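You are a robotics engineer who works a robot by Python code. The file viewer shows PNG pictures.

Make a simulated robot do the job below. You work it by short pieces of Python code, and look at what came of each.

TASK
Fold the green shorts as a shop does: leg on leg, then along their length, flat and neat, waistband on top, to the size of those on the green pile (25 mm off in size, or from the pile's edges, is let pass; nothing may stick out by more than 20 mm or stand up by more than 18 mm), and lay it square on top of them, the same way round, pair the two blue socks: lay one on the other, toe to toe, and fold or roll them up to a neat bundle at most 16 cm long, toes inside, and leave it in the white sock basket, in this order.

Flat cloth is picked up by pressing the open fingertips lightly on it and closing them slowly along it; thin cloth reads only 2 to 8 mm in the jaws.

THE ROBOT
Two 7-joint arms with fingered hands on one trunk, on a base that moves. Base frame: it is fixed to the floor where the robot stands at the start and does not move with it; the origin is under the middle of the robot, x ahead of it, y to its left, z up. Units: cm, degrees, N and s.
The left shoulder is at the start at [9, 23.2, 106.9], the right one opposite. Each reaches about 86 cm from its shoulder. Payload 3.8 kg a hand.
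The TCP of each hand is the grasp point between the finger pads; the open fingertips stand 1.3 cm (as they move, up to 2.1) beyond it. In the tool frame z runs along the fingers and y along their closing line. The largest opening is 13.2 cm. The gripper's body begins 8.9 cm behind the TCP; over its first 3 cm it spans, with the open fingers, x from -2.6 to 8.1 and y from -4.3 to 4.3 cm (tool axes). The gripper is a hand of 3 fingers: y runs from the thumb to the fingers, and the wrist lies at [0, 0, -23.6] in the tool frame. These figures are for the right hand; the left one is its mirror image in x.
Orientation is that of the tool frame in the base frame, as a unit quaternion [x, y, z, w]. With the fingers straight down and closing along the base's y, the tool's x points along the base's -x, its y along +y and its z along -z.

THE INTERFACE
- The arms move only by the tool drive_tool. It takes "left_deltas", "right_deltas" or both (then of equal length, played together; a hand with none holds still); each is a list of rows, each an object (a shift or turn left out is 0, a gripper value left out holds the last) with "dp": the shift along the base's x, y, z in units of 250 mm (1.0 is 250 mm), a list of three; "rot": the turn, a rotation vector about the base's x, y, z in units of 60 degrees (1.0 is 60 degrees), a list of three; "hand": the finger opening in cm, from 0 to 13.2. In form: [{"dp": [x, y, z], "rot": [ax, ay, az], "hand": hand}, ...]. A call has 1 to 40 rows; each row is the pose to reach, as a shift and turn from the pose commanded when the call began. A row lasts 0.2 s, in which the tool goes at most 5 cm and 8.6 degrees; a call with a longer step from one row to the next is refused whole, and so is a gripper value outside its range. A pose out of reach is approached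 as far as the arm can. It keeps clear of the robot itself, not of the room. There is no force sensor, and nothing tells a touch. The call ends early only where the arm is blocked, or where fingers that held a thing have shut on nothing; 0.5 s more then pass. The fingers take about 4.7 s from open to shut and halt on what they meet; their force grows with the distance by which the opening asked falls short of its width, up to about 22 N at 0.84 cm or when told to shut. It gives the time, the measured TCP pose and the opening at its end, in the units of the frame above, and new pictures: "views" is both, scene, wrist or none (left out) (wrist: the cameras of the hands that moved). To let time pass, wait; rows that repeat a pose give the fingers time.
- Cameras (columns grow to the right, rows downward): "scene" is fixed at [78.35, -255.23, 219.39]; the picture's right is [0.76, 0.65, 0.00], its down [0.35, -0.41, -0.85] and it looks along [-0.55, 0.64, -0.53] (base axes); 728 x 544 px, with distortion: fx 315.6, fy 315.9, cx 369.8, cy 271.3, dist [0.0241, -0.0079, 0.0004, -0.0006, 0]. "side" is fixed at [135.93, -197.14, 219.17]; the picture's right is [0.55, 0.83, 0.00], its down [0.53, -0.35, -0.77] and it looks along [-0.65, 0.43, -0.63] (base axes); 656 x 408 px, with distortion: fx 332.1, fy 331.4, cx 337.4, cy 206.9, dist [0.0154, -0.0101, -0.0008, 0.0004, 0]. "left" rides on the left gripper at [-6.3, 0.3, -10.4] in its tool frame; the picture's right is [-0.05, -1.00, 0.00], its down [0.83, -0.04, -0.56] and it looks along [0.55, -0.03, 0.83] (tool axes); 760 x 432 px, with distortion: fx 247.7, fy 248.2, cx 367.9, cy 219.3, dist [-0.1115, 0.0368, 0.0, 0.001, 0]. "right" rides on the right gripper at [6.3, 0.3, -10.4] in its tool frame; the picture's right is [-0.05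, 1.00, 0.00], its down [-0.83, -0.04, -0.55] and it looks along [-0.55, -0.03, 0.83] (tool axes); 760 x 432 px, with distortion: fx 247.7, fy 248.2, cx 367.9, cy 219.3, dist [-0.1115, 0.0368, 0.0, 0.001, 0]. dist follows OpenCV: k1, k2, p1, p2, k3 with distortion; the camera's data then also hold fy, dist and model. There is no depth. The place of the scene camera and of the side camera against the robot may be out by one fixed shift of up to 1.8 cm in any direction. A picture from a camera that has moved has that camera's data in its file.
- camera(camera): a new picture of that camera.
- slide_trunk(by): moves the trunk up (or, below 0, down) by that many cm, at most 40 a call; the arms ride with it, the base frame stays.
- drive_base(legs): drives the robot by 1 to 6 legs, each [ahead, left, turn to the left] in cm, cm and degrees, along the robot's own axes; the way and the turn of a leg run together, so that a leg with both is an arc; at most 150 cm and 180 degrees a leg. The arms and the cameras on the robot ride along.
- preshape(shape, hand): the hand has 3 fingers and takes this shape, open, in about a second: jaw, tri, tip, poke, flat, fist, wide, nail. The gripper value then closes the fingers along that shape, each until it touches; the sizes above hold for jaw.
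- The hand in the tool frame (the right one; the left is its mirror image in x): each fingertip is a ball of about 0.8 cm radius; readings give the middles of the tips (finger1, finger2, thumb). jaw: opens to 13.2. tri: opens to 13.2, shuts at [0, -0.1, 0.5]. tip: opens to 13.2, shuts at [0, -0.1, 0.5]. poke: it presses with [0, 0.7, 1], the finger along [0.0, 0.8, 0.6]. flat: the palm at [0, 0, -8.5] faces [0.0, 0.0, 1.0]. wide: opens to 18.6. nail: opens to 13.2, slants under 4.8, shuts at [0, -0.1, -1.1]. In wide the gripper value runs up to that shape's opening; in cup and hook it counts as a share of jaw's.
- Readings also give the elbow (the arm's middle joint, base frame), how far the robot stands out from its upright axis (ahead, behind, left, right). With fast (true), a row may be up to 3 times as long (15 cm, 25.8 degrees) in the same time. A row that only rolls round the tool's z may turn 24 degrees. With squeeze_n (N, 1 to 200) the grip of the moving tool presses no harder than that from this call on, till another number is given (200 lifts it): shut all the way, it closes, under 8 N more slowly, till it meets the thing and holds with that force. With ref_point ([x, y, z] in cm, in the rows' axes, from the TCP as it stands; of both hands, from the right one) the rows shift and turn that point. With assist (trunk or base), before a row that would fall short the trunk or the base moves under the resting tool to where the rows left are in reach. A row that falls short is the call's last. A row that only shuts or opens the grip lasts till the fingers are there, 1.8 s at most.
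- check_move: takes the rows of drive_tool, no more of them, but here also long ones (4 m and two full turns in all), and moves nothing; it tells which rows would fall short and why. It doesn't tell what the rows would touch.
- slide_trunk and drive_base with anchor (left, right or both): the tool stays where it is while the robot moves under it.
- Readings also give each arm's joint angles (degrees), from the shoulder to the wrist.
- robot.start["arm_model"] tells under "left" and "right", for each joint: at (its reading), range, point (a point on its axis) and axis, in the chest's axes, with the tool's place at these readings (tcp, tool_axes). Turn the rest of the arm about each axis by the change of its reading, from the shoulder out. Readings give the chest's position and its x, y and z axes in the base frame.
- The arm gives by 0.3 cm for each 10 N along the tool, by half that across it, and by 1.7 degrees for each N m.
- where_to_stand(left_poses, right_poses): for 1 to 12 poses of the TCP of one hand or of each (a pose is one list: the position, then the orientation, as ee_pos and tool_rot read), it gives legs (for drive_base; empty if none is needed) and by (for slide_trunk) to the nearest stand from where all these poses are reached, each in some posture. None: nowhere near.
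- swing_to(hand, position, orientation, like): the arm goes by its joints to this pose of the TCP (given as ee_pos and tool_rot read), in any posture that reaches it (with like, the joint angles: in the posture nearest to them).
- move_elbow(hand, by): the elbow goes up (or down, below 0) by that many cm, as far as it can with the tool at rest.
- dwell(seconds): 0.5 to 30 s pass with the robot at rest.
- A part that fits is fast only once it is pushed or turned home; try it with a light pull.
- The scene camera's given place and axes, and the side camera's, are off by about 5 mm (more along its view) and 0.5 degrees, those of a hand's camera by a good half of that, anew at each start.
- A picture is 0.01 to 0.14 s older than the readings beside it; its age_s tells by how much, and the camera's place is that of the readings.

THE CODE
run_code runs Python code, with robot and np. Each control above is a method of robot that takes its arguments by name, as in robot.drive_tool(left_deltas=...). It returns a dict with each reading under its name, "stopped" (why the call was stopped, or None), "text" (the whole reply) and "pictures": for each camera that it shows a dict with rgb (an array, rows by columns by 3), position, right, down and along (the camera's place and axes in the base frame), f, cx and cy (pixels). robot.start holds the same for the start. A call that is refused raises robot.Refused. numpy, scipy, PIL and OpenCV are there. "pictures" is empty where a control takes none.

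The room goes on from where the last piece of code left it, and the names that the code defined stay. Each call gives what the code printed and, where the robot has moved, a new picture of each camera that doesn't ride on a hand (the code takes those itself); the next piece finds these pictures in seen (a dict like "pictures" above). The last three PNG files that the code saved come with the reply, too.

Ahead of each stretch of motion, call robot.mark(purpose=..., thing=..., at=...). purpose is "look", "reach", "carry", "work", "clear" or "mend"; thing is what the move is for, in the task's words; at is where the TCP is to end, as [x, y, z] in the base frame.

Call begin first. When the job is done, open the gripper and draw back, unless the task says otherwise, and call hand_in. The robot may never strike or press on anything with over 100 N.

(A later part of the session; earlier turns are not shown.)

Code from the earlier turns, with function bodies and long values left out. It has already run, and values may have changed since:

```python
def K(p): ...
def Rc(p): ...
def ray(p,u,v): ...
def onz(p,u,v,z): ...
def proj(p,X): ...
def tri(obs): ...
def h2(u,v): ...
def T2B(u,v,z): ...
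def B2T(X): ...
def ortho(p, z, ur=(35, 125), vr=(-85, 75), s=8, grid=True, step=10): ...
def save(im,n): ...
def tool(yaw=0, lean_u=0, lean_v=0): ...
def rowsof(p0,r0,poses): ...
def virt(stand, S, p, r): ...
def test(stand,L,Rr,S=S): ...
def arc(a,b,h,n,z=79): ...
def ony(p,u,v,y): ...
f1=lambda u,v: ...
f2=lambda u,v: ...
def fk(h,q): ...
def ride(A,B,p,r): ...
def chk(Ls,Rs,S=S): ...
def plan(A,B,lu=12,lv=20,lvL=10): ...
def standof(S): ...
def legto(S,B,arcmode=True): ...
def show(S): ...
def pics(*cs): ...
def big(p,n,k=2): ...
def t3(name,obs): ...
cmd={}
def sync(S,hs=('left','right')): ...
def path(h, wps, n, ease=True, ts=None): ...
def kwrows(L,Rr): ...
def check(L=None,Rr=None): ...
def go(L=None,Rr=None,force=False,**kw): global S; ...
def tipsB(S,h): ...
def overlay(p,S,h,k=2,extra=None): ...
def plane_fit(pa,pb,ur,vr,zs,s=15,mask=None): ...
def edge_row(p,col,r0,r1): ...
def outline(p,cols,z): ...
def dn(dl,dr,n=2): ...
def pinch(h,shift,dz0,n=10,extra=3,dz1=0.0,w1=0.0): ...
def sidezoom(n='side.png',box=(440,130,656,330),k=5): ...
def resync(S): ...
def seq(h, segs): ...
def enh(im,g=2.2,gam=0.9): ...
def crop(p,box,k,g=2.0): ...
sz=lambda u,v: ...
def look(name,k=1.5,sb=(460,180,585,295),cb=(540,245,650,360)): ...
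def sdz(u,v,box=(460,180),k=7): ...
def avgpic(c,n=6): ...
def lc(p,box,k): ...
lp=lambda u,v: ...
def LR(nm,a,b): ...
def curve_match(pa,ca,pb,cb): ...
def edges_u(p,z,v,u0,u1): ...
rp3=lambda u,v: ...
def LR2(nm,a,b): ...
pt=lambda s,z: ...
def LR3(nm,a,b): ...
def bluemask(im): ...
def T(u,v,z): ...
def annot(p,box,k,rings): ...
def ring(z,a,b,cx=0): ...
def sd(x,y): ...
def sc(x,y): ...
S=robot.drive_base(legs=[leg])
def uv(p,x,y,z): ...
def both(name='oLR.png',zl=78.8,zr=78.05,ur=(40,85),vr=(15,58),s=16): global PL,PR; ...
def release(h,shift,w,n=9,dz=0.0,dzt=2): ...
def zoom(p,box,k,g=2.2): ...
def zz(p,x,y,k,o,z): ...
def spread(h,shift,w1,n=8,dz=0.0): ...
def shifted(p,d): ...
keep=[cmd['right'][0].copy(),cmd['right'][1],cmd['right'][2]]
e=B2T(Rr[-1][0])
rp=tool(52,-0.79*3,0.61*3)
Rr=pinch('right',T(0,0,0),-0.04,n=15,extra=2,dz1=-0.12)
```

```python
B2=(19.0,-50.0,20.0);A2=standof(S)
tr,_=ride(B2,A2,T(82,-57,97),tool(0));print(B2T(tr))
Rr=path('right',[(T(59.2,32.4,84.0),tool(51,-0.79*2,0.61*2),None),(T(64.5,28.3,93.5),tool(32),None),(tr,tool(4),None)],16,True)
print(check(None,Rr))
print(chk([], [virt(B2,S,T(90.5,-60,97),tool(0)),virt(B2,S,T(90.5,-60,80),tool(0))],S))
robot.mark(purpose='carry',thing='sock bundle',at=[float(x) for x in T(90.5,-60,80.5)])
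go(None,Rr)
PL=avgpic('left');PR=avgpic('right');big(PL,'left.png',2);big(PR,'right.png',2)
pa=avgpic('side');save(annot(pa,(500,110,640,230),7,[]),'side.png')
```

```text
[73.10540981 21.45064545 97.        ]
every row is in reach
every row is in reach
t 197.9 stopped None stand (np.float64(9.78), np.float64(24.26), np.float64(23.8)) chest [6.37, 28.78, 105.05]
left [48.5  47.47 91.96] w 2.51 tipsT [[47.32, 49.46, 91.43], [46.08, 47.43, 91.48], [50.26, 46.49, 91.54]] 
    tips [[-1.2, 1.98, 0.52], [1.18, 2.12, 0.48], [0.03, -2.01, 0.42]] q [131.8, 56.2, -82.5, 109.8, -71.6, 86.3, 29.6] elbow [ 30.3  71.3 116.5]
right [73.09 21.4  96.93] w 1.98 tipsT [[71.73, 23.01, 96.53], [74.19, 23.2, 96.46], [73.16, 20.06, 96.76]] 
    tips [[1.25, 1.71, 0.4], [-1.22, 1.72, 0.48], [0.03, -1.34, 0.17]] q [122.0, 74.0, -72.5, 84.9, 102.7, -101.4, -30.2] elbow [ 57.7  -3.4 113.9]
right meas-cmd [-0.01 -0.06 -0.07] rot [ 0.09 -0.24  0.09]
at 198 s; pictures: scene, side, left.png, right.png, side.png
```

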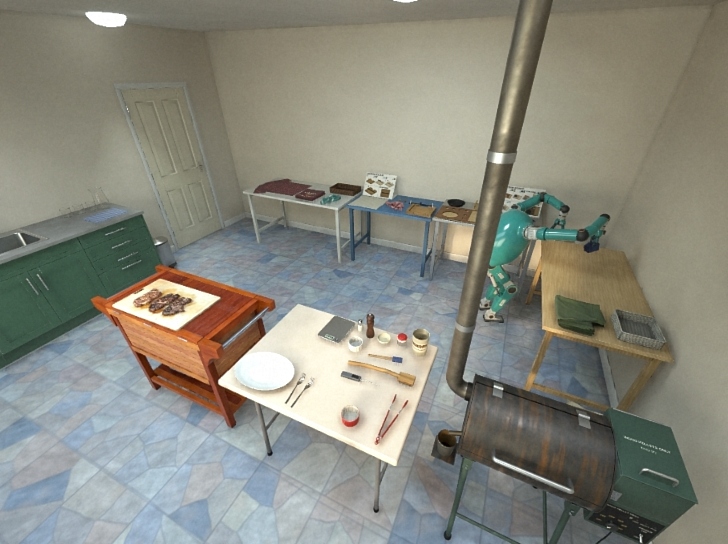

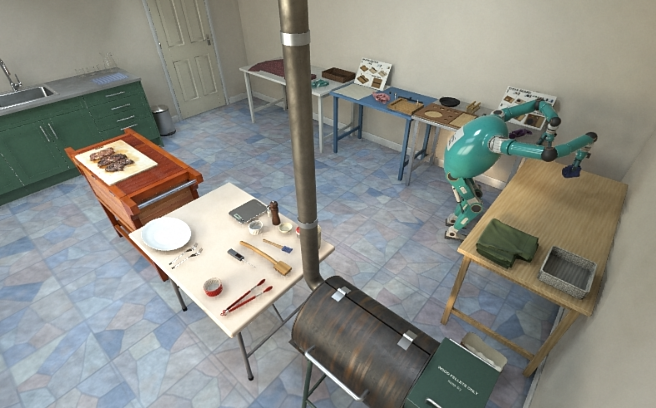

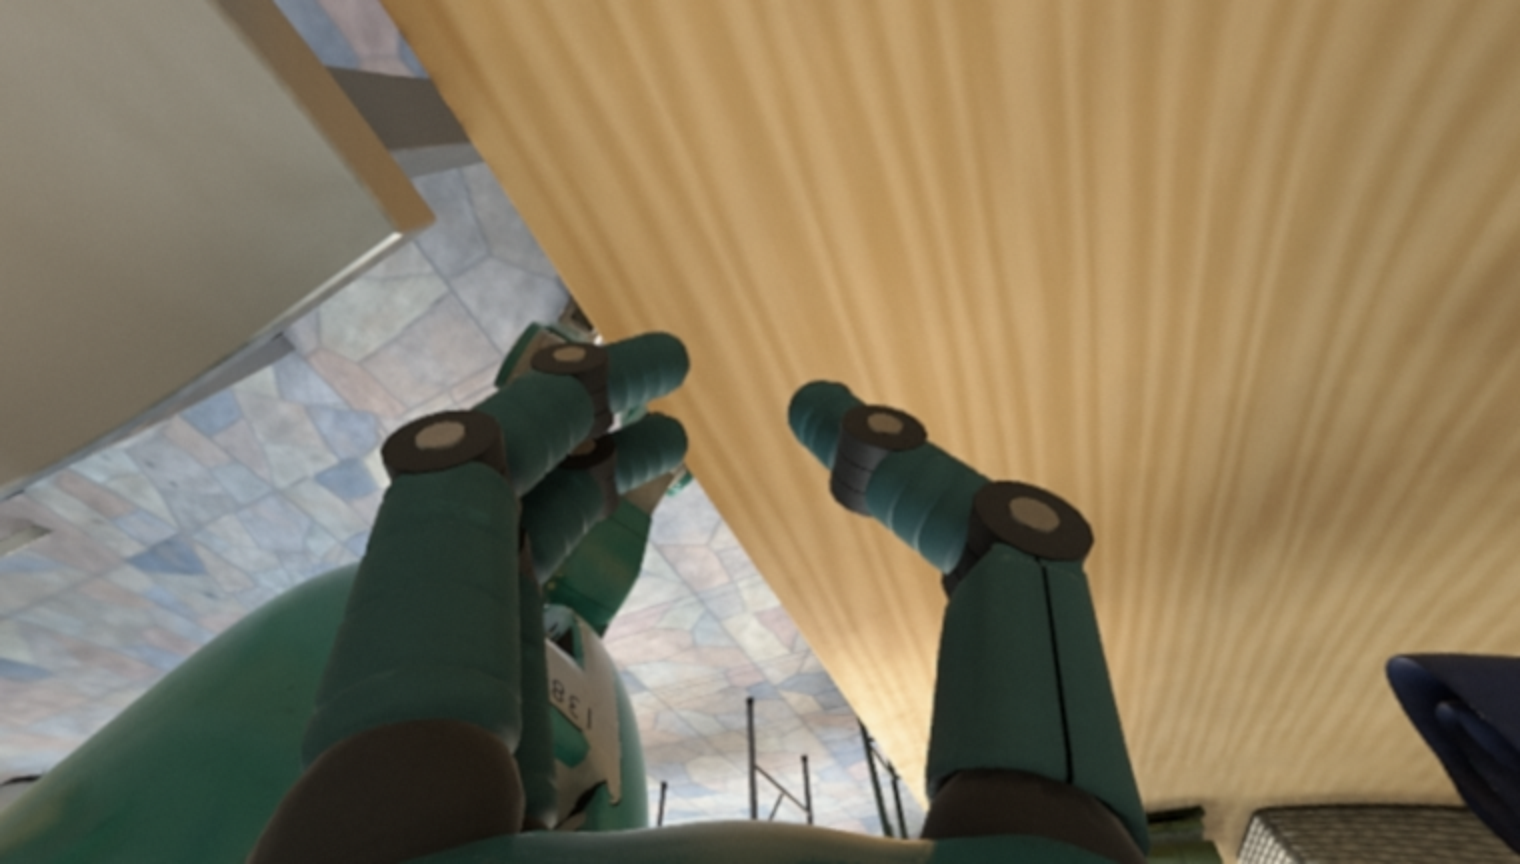

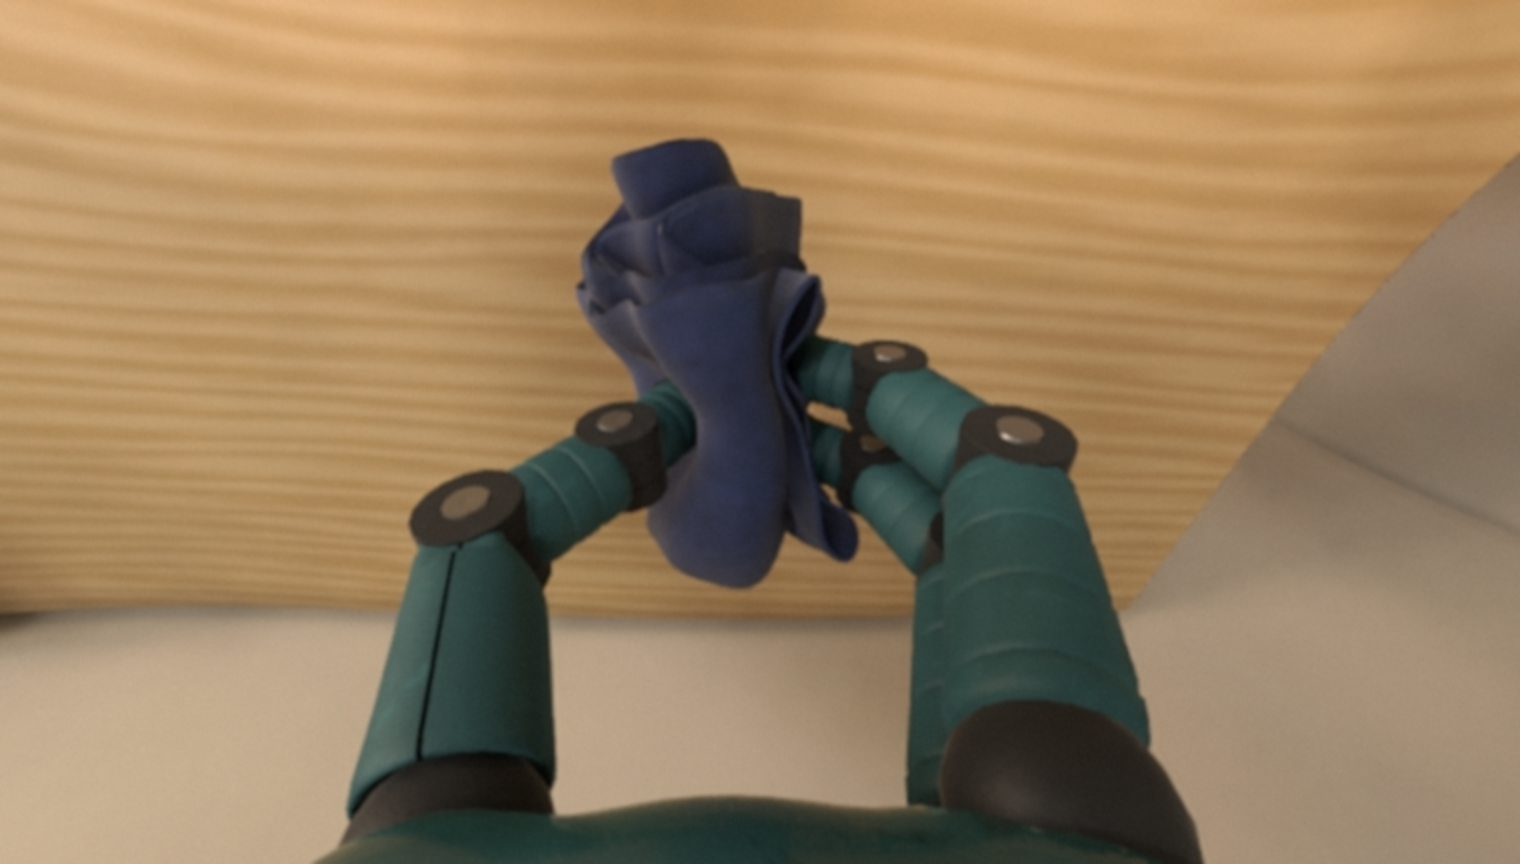

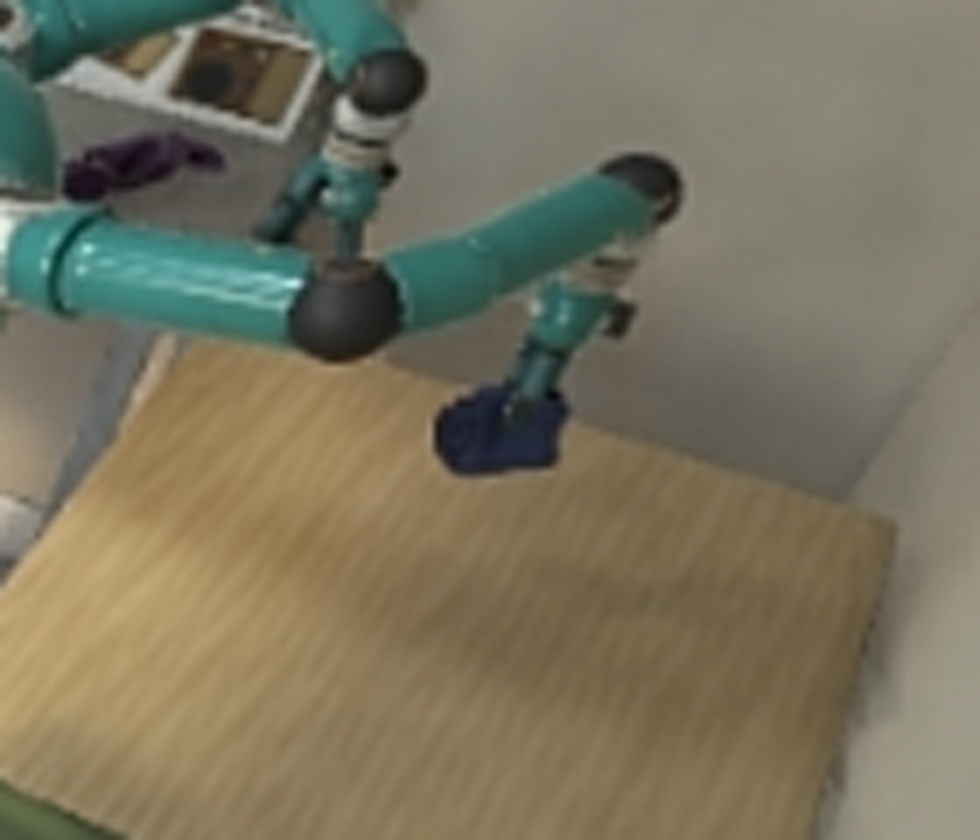

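```python
PRh=PR
leg=legto(S,B2);print(leg)
S=robot.drive_base(legs=[leg]);show(S);resync(S);print(standof(S),S['stopped'])
PL=avgpic('left');PR=avgpic('right');big(PL,'left.png',2);big(PR,'right.png',2)
pa=avgpic('side');pb=avgpic('scene')
save(np.hstack([annot(pa,(500,190,620,310),6,[]),annot(pb,(570,250,690,370),6,[])]),'side.png')
```

```text
[-19.148690963907566, -72.35220168162341, -3.8000000000000043]
t 204.7 stopped None stand (np.float64(19.02), np.float64(-49.71), np.float64(20.0)) chest [35.97, -39.48, 105.05]
left [ 58.99 -28.43  91.95] w 2.51 tipsT [[57.93, -26.37, 91.42], [56.57, -28.33, 91.47], [60.69, -29.51, 91.53]] 
    tips [[-1.2, 1.98, 0.52], [1.18, 2.12, 0.48], [0.03, -2.01, 0.42]] q [131.8, 56.2, -82.5, 109.8, -71.6, 86.3, 29.6] elbow [ 42.2  -3.7 116.5]
right [ 82.02 -55.94  96.99] w 1.94 tipsT [[80.74, -54.25, 96.59], [83.21, -54.2, 96.52], [82.01, -57.28, 96.82]] 
    tips [[1.25, 1.71, 0.4], [-1.22, 1.72, 0.48], [0.03, -1.34, 0.17]] q [122.1, 74.0, -72.5, 84.8, 102.7, -101.5, -30.4] elbow [ 65.1 -79.9 114. ]
(np.float64(19.02), np.float64(-49.71), np.float64(20.0)) None
at 205 s; pictures: scene, side, left.png, right.png, side.png
```

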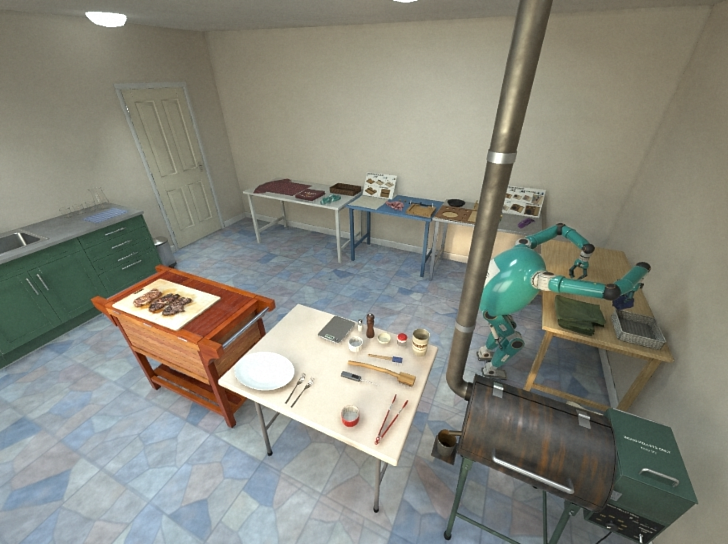

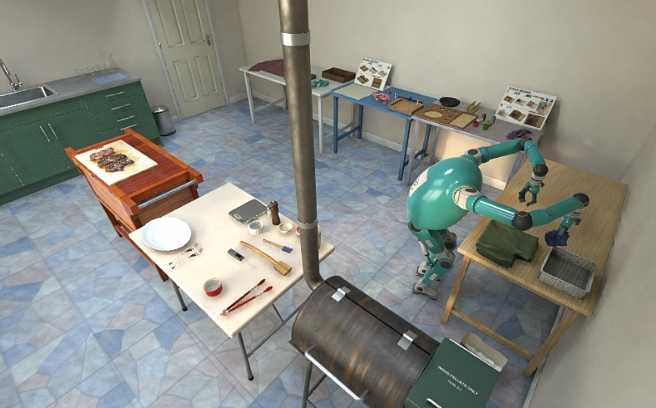

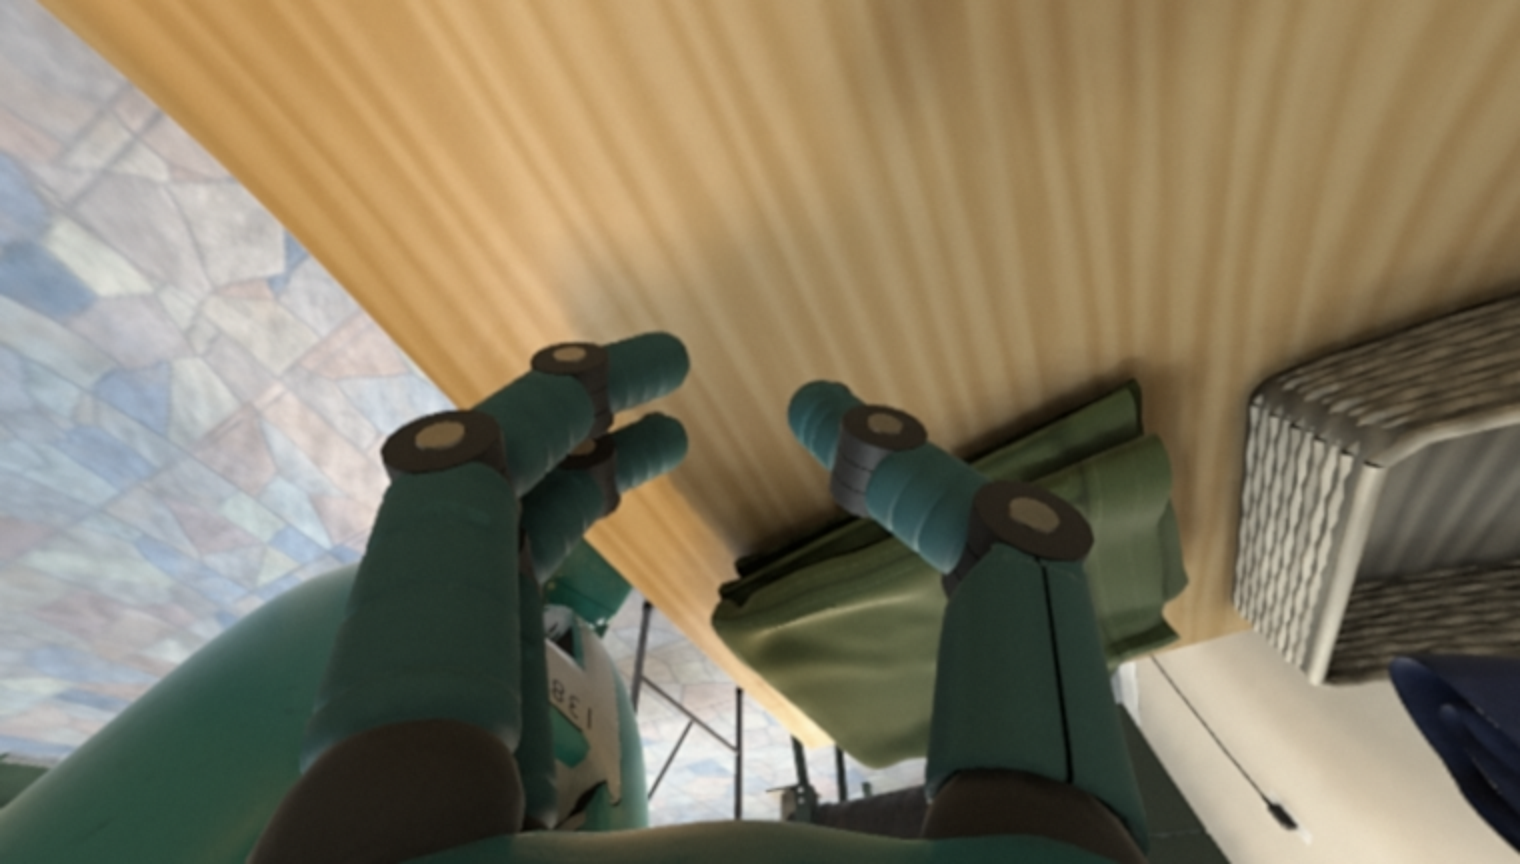

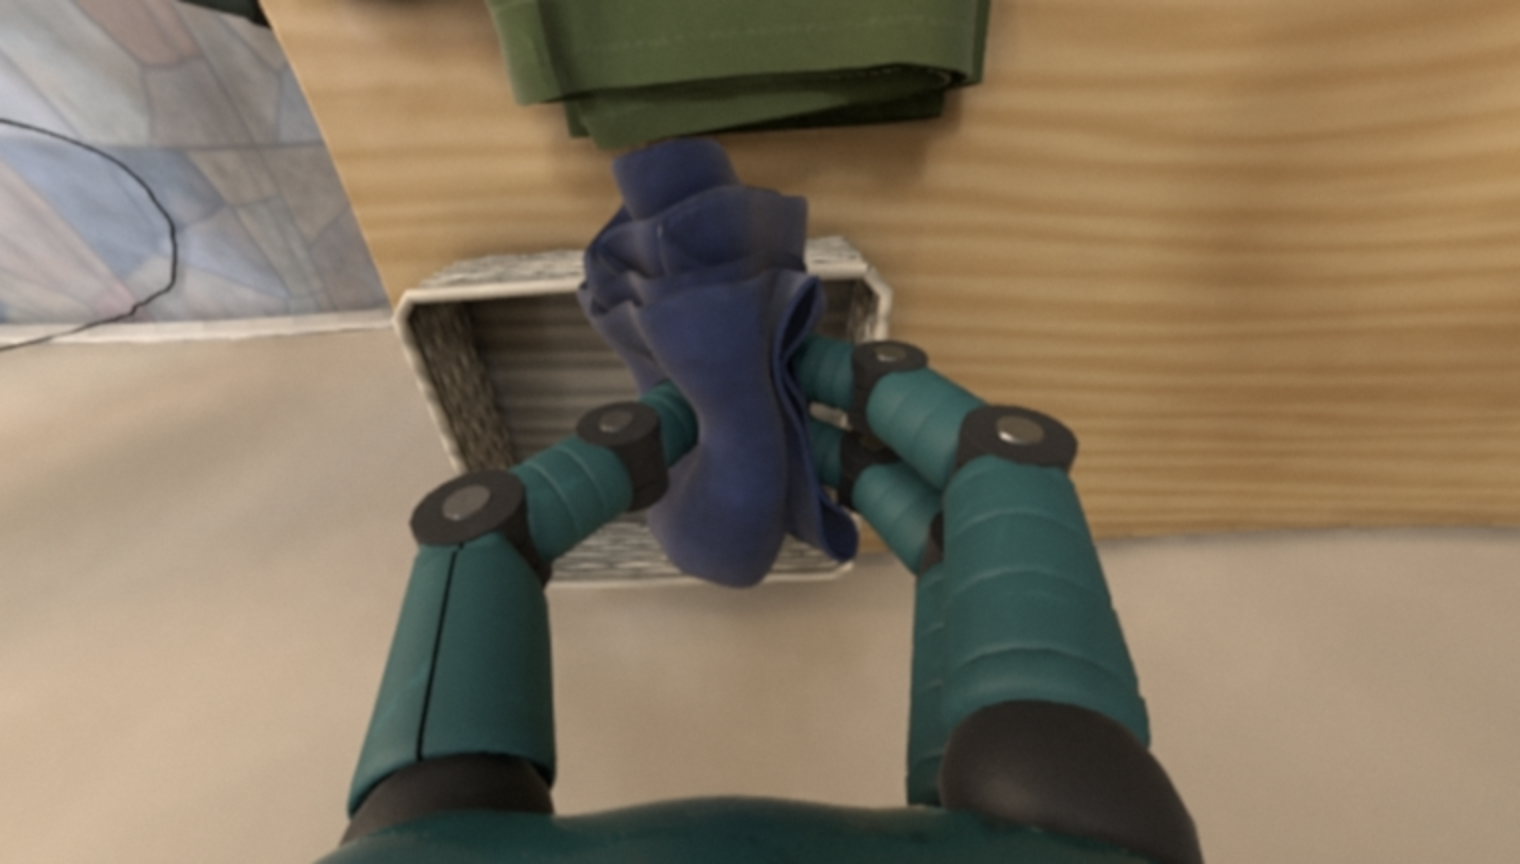

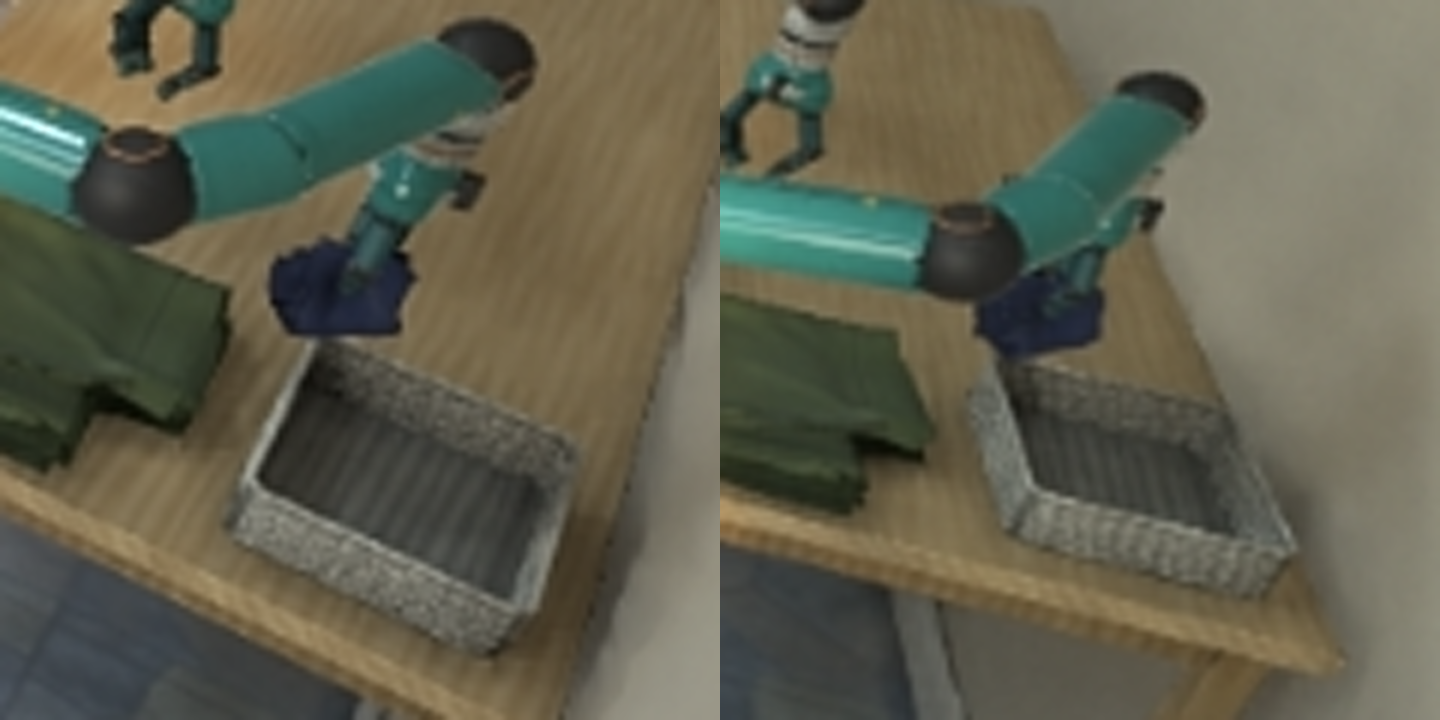

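```python
PLs=shifted(PL,(0.0,0.5,0.75))
for n,(a,b) in dict(nl=((1376,458),(878,280)),nr=((1316,684),(402,298)),nlb=((1258,392),(843,237)),nrb=((1235,606),(455,262))).items():
    X,res=tri([(PLs,*h2(*a)),(PR,*h2(*b))]);print(n,B2T(X).round(2),res)
for z in (85.5,86.5,87.5):
    print(z,[uv(PR,*q,z) for q in [(402,298),(878,280),(850,568),(560,585),(460,470)]])
print('floor',[uv(PR,*q,78.2) for q in [(470,305),(510,450),(850,290)]])
save(ortho(PR,86.5,ur=(70,112),vr=(-82,-38),s=18,step=5),'oR.png')
# hanging bundle outline points vs TCP in side view
print((np.array(proj(pa,np.array(S['right_ee_pos']))).ravel()[:2]+0.5-[500,190])*6)
X=np.array(S['right_ee_pos'])
rings=[([X+T(du,dv,dz) for du,dv,dz in pts],c) for pts,c in [([(-6,-3,-5),(4,-3,-5)],(255,0,0)),([(-6,2,-5),(4,2,-5)],(0,255,0)),([(0,0,0),(0,0,-5)],(255,255,0))]]
save(np.hstack([np.clip(annot(pa,(535,220,580,255),16,rings)*1.6,0,255).astype(np.uint8),np.clip(annot(pb,(602,283,647,318),16,rings)*1.6,0,255).astype(np.uint8)]),'side.png')
save(zoom(PL,(660,300,760,432),6,3.5),'zl.png')
```

```text
nl [ 82.46 -49.35  84.27] [0.02, 0.02]
nr [ 82.37 -72.17  84.48] [0.27, 0.27]
nlb [ 82.35 -49.56  77.92] [0.58, 0.58]
nrb [ 82.46 -72.56  78.  ] [0.47, 0.47]
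85.5 [array([ 81.84, -71.54]), array([ 82.12, -49.68]), array([100.74, -49.25]), array([101.82, -68.72]), array([ 91.87, -72.19])]
86.5 [array([ 81.56, -70.82]), array([ 81.82, -49.96]), array([ 99.59, -49.55]), array([100.62, -68.12]), array([ 91.12, -71.43])]
87.5 [array([ 81.27, -70.09]), array([ 81.53, -50.24]), array([ 98.44, -49.85]), array([ 99.42, -67.53]), array([ 90.38, -70.68])]
floor [array([ 84.65, -72.55]), array([ 95.58, -73.13]), array([ 84.84, -49.28])]
[349.76818229 269.57965765]
at 205 s; pictures: oR.png, side.png, zl.png
```

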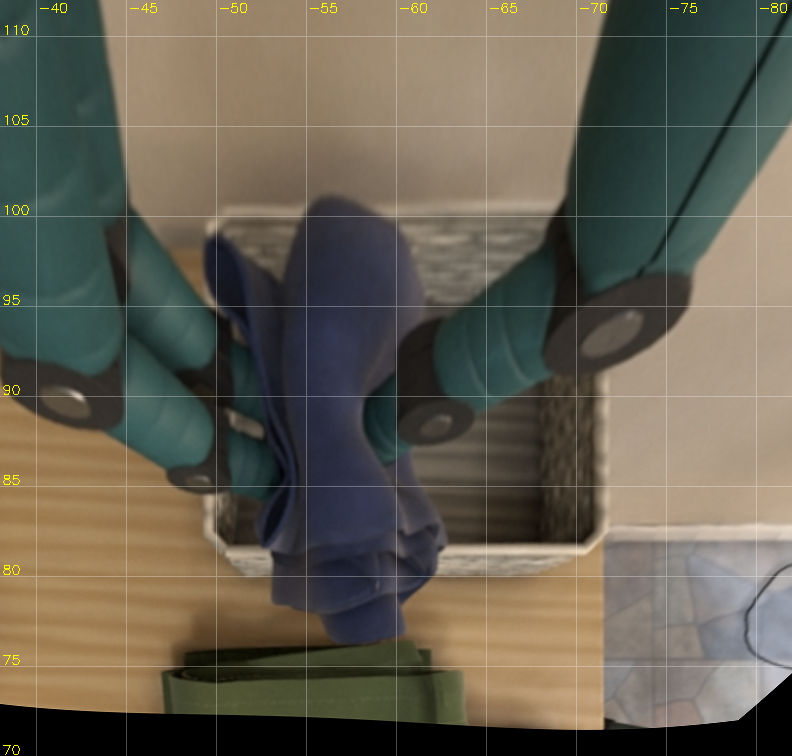

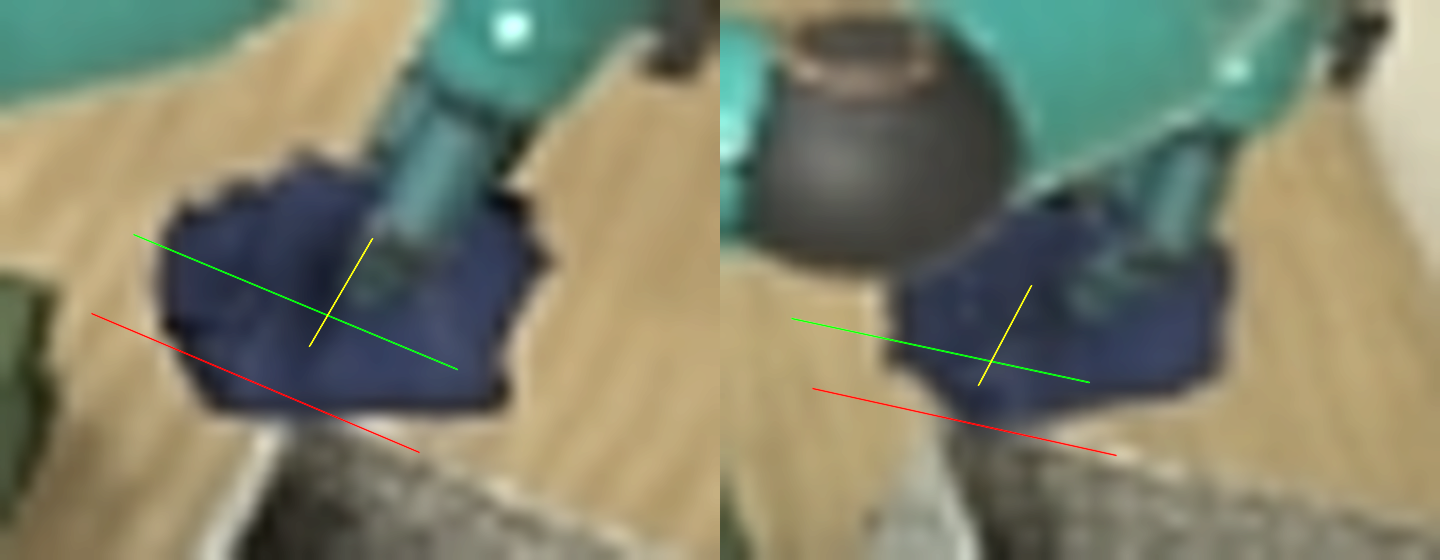

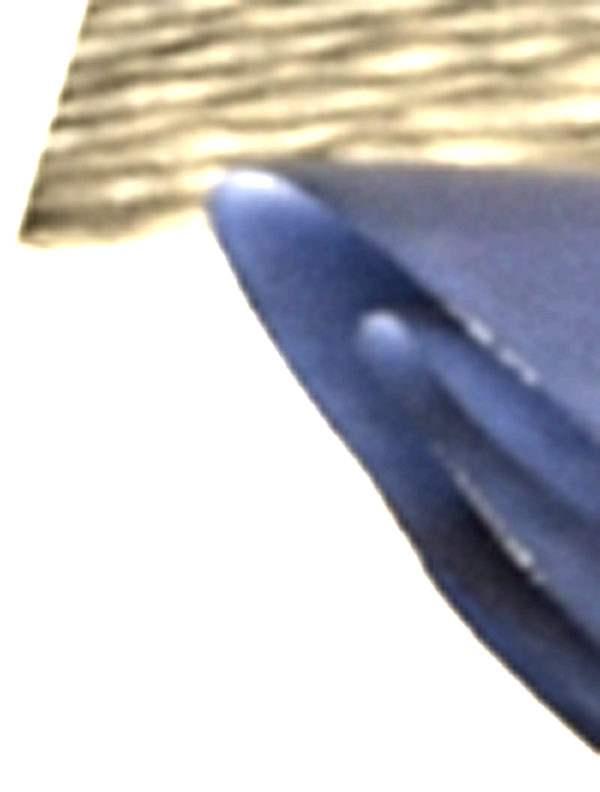

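```python
Xr=B2T(np.array(S['right_ee_pos']))
def rayT(p,x,y):
    o,d=ray(p,*h2(x,y));return B2T(o)-Xr,B2T(d)
for n,(p,x,y) in dict(L_corner=(PLs,1398,662),L_edge=(PLs,1519,657),L_side=(PLs,1519,852)).items():
    o,d=rayT(p,x,y);print(n,[ (o+d*(du-o[0])/d[0]).round(1).tolist() for du in (-6,-5,-4,-3,-2)])
for n,(x,y) in dict(a=(805,200),b=(580,290),c=(587,250),d=(615,160),e=(720,142),f=(650,515),g=(805,265)).items():
    o,d=rayT(PR,x,y);print(n,[ (o+d*(dz-o[2])/d[2]).round(1).tolist() for dz in (1,-1,-3,-5)])
# fixed cams, corrected so that the thumb tip matches
th=np.array(S['right_ee_pos'])+T(0,-1.35,-0.2)
def corr(p,act,o0,k):
    a=np.array(proj(p,th)).ravel()[:2];return np.array([act[0]/k+o0[0]-.5,act[1]/k+o0[1]-.5])-a
ca=corr(pa,(372,292),(535,220),16);cb=corr(pb,(1095-720,300),(602,283),16);print(ca,cb)
for n,(a,b) in dict(far_low=((505,405),(1220-720,380)),near_low=((210,405),(985-720,430))).items():
    for p,q,o0,c in ((pa,a,(535,220),ca),(pb,b,(602,283),cb)):
        px=np.array([q[0]/16+o0[0]-.5,q[1]/16+o0[1]-.5])-c
        o,d=ray(p,*px);o=B2T(o)-Xr;d=B2T(d)
        print(n,[ (o+d*(dv-o[1])/d[1]).round(1).tolist() for dv in (-4,-2.5,-1,1)])
```

```text
L_corner [[-6.0, 5.5, -5.2], [-5.0, 3.5, -5.9], [-4.0, 1.6, -6.6], [-3.0, -0.3, -7.3], [-2.0, -2.2, -8.0]]
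L_edge [[-6.0, 9.4, -3.6], [-5.0, 7.8, -4.2], [-4.0, 6.1, -4.8], [-3.0, 4.5, -5.4], [-2.0, 2.9, -6.0]]
L_side [[-6.0, -0.8, -1.9], [-5.0, -3.2, -2.4], [-4.0, -5.6, -2.9], [-3.0, -8.0, -3.3], [-2.0, -10.3, -3.8]]
a [[-5.0, 1.4, 1.0], [-4.8, 1.6, -1.0], [-4.5, 1.9, -3.0], [-4.2, 2.1, -5.0]]
b [[-3.6, -2.9, 1.0], [-3.0, -3.5, -1.0], [-2.5, -4.2, -3.0], [-1.9, -4.9, -5.0]]
c [[-4.4, -2.6, 1.0], [-3.9, -3.2, -1.0], [-3.5, -3.8, -3.0], [-3.1, -4.4, -5.0]]
d [[-5.8, -1.8, 1.0], [-5.7, -2.3, -1.0], [-5.6, -2.7, -3.0], [-5.5, -3.2, -5.0]]
e [[-6.0, -0.1, 1.0], [-5.9, -0.1, -1.0], [-5.9, -0.2, -3.0], [-5.8, -0.2, -5.0]]
f [[2.1, -2.3, 1.0], [4.0, -2.8, -1.0], [5.8, -3.4, -3.0], [7.6, -3.9, -5.0]]
g [[-3.9, 1.4, 1.0], [-3.4, 1.7, -1.0], [-2.9, 1.9, -3.0], [-2.3, 2.2, -5.0]]
[0.7747678  1.67347016] [ 3.66284552 -0.52084534]
far_low [[4.6, -4.0, -0.4], [4.7, -2.5, -1.5], [4.8, -1.0, -2.6], [4.9, 1.0, -4.1]]
far_low [[3.8, -4.0, -1.0], [4.4, -2.5, -1.9], [5.0, -1.0, -2.8], [5.8, 1.0, -4.0]]
near_low [[-2.4, -4.0, -5.0], [-2.4, -2.5, -6.1], [-2.4, -1.0, -7.3], [-2.3, 1.0, -8.8]]
near_low [[-2.2, -4.0, -5.5], [-1.6, -2.5, -6.4], [-1.1, -1.0, -7.3], [-0.3, 1.0, -8.6]]
at 205 s; pictures: none, as the robot has not moved
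```

```python
wps=[(T(88.5,-57.2,94.6),tool(0),None),(T(92.3,-58.2,89.5),tool(0),None),(T(92.5,-58.5,85.2),tool(0),None),(T(92.5,-61.2,83.3),tool(0),None),(T(92.5,-61.0,81.2),tool(0),None)]
Rr=path('right',wps,20,True,[0.24,0.47,0.66,0.86,1.0])
print(check(None,Rr))
robot.mark(purpose='carry',thing='sock bundle',at=[float(x) for x in T(92.5,-61,80.4)])
go(None,Rr)
PR=avgpic('right');big(PR,'right.png',2)
save(ortho(PR,79.4,ur=(78,106),vr=(-76,-46),s=28,step=5),'oR.png')
pa=avgpic('side');pb=avgpic('scene')
save(np.clip(np.hstack([annot(pa,(530,225,610,305),9,[]),annot(pb,(600,285,680,365),9,[])])*1.4,0,255).astype(np.uint8),'side.png')
```

```text
every row is in reach
t 209.3 stopped None stand (np.float64(19.03), np.float64(-49.73), np.float64(20.0)) chest [35.93, -39.56, 105.2]
left [ 58.98 -28.53  91.97] w 2.51 tipsT [[57.92, -26.47, 91.44], [56.56, -28.43, 91.49], [60.68, -29.61, 91.55]] 
    tips [[-1.2, 1.98, 0.52], [1.18, 2.12, 0.48], [0.03, -2.01, 0.42]] q [131.6, 56.1, -82.6, 109.8, -71.7, 86.1, 29.5] elbow [ 42.2  -3.7 116.6]
right [ 92.49 -61.07  81.29] w 1.94 tipsT [[91.24, -59.36, 80.89], [93.71, -59.35, 80.82], [92.46, -62.41, 81.12]] 
    tips [[1.25, 1.71, 0.4], [-1.22, 1.72, 0.48], [0.03, -1.34, 0.17]] q [106.2, 65.0, -75.2, 58.4, 94.7, -86.5, -52.3] elbow [ 67.2 -77.1 106.4]
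right meas-cmd [-0.01 -0.07  0.09] rot [ 0.21 -0.15  0.03]
at 209 s; pictures: scene, side, right.png, oR.png, side.png
```

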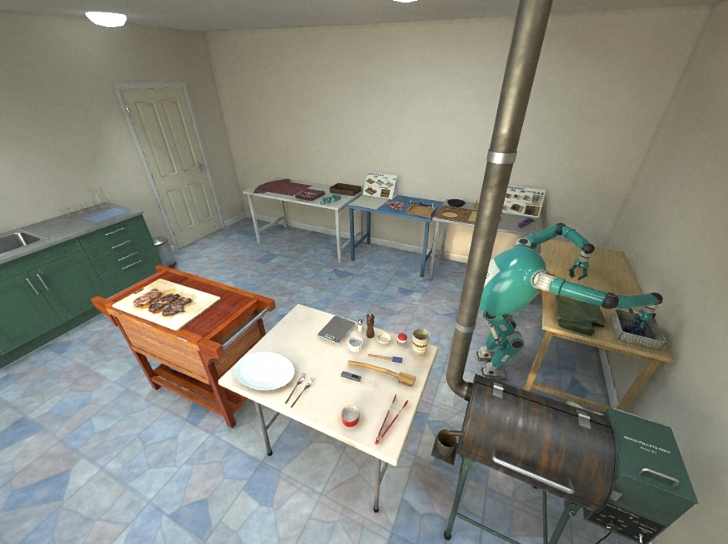

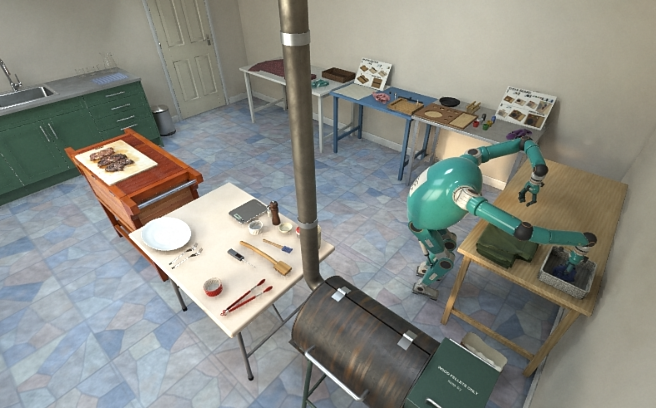

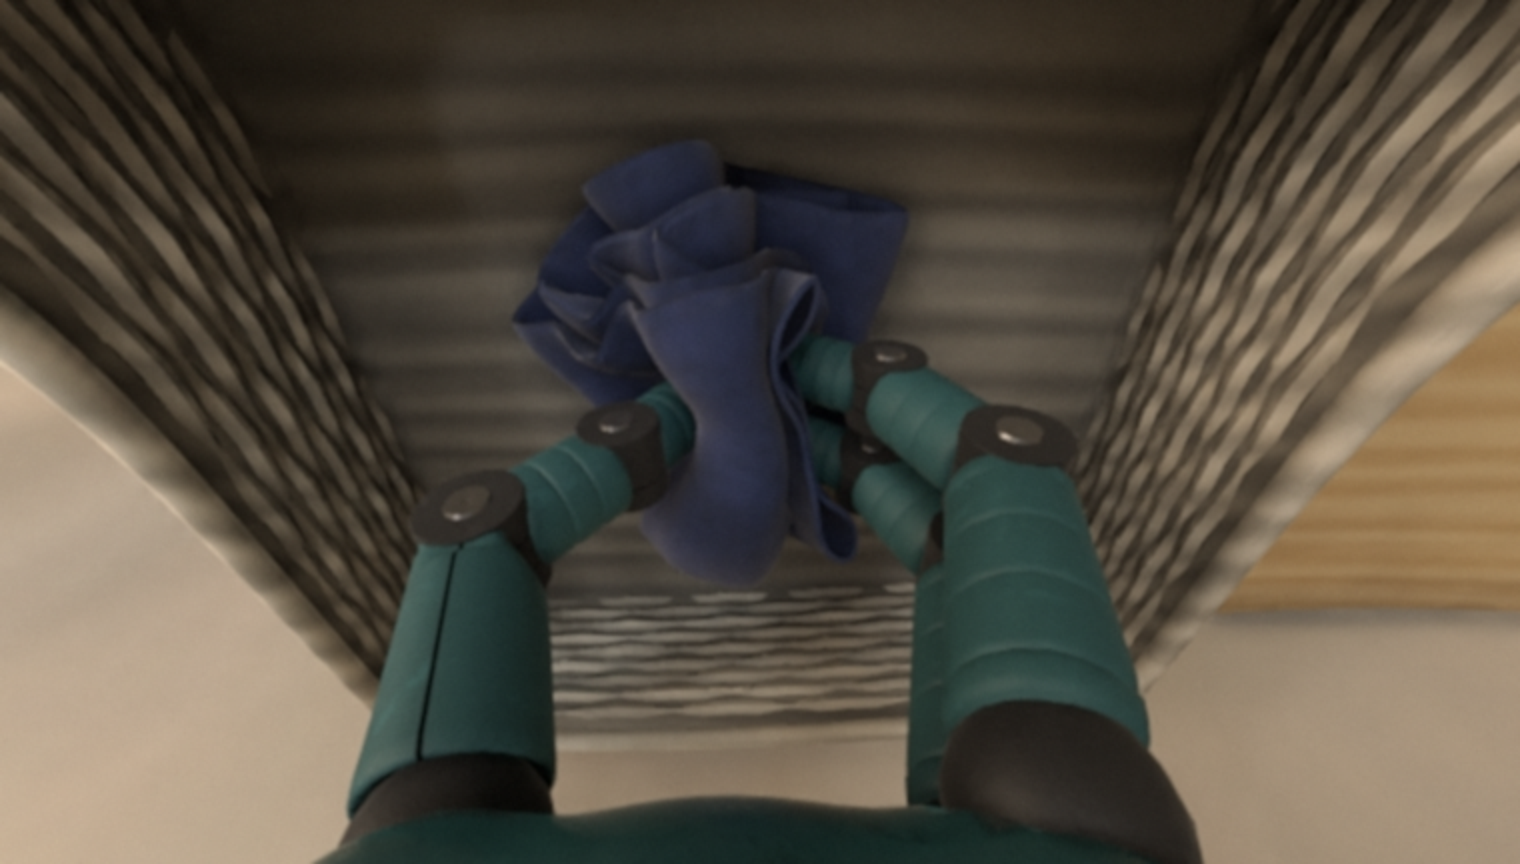

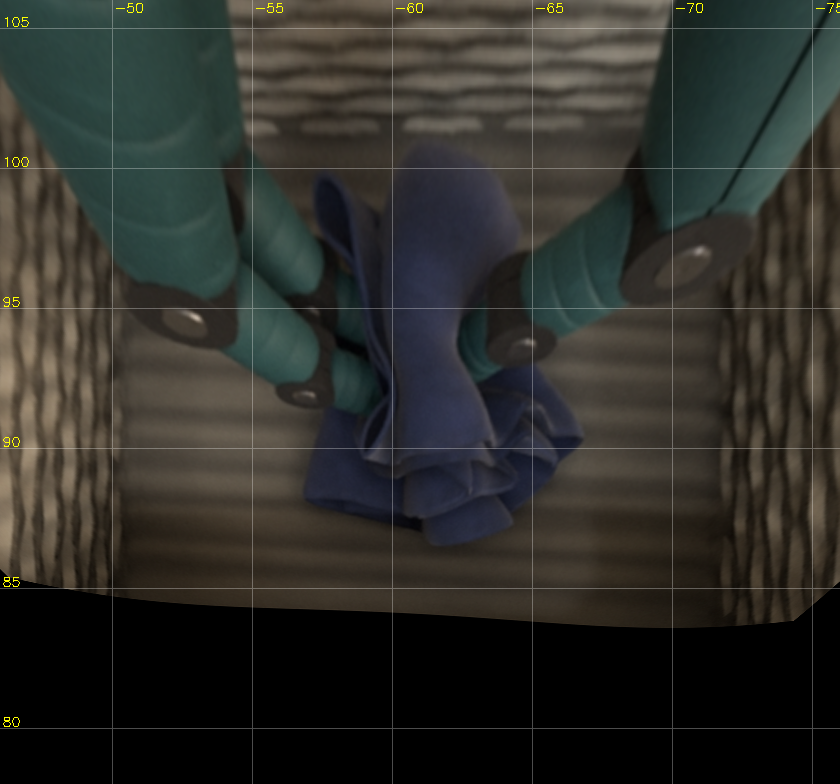

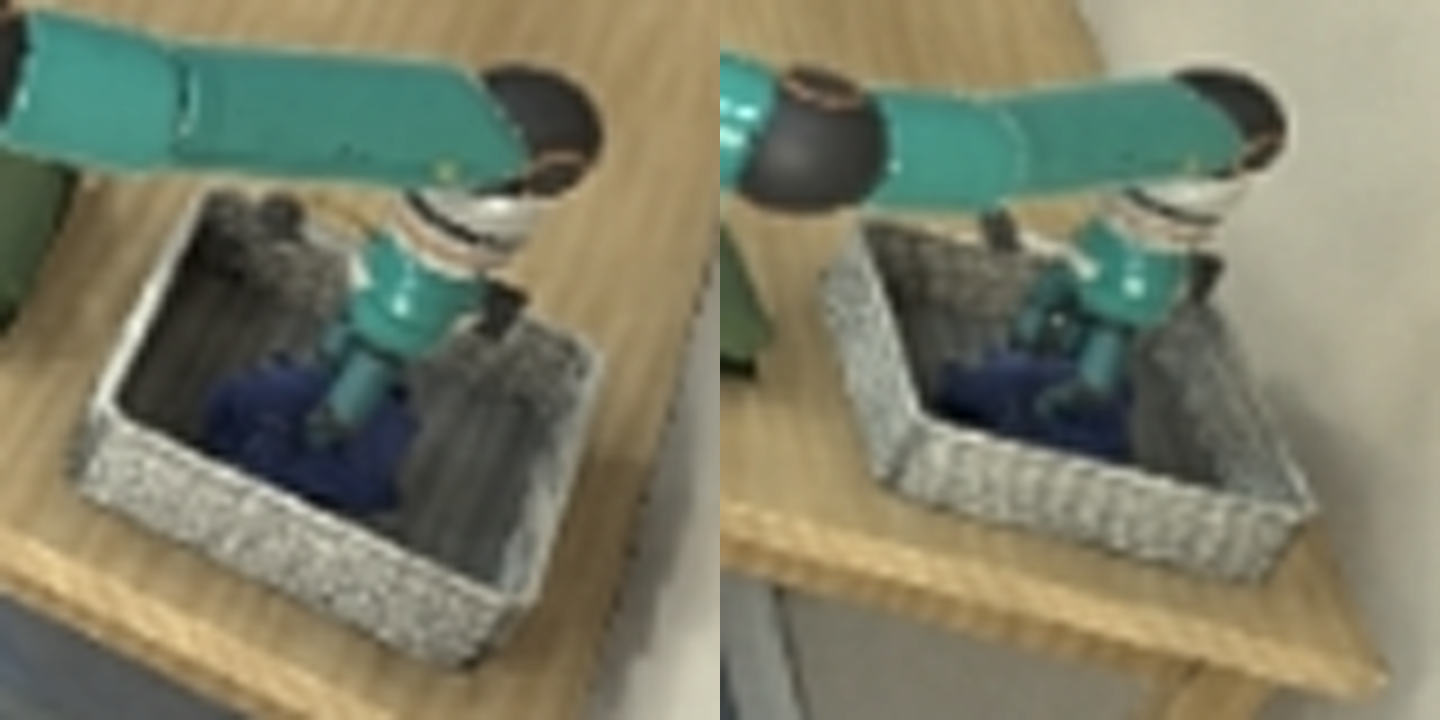

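```python
Rr=path('right',[(T(92.5,-61.0,80.15),tool(0,0,2.5),None)],4,True)
go(None,Rr)
PR=avgpic('right');big(PR,'right.png',2)
```

```text
t 210.5 stopped None stand (np.float64(19.03), np.float64(-49.73), np.float64(20.0)) chest [35.89, -39.58, 105.21]
left [ 58.95 -28.54  91.98] w 2.51 tipsT [[57.89, -26.49, 91.45], [56.52, -28.44, 91.5], [60.65, -29.62, 91.56]] 
    tips [[-1.2, 1.98, 0.52], [1.18, 2.12, 0.48], [0.03, -2.01, 0.42]] q [131.6, 56.1, -82.6, 109.8, -71.8, 86.1, 29.5] elbow [ 42.2  -3.7 116.6]
right [ 92.48 -61.06  80.5 ] w 1.98 tipsT [[91.32, -59.41, 80.24], [93.7, -59.32, 80.09], [92.45, -62.39, 80.28]] 
    tips [[1.16, 1.64, 0.32], [-1.22, 1.72, 0.48], [0.03, -1.34, 0.17]] q [104.5, 65.7, -74.1, 59.0, 95.8, -84.5, -52.9] elbow [ 67.  -77.6 105.9]
right meas-cmd [-0.02 -0.06  0.35] rot [-0.22 -0.21 -0.09]
at 211 s; pictures: scene, side, right.png
```

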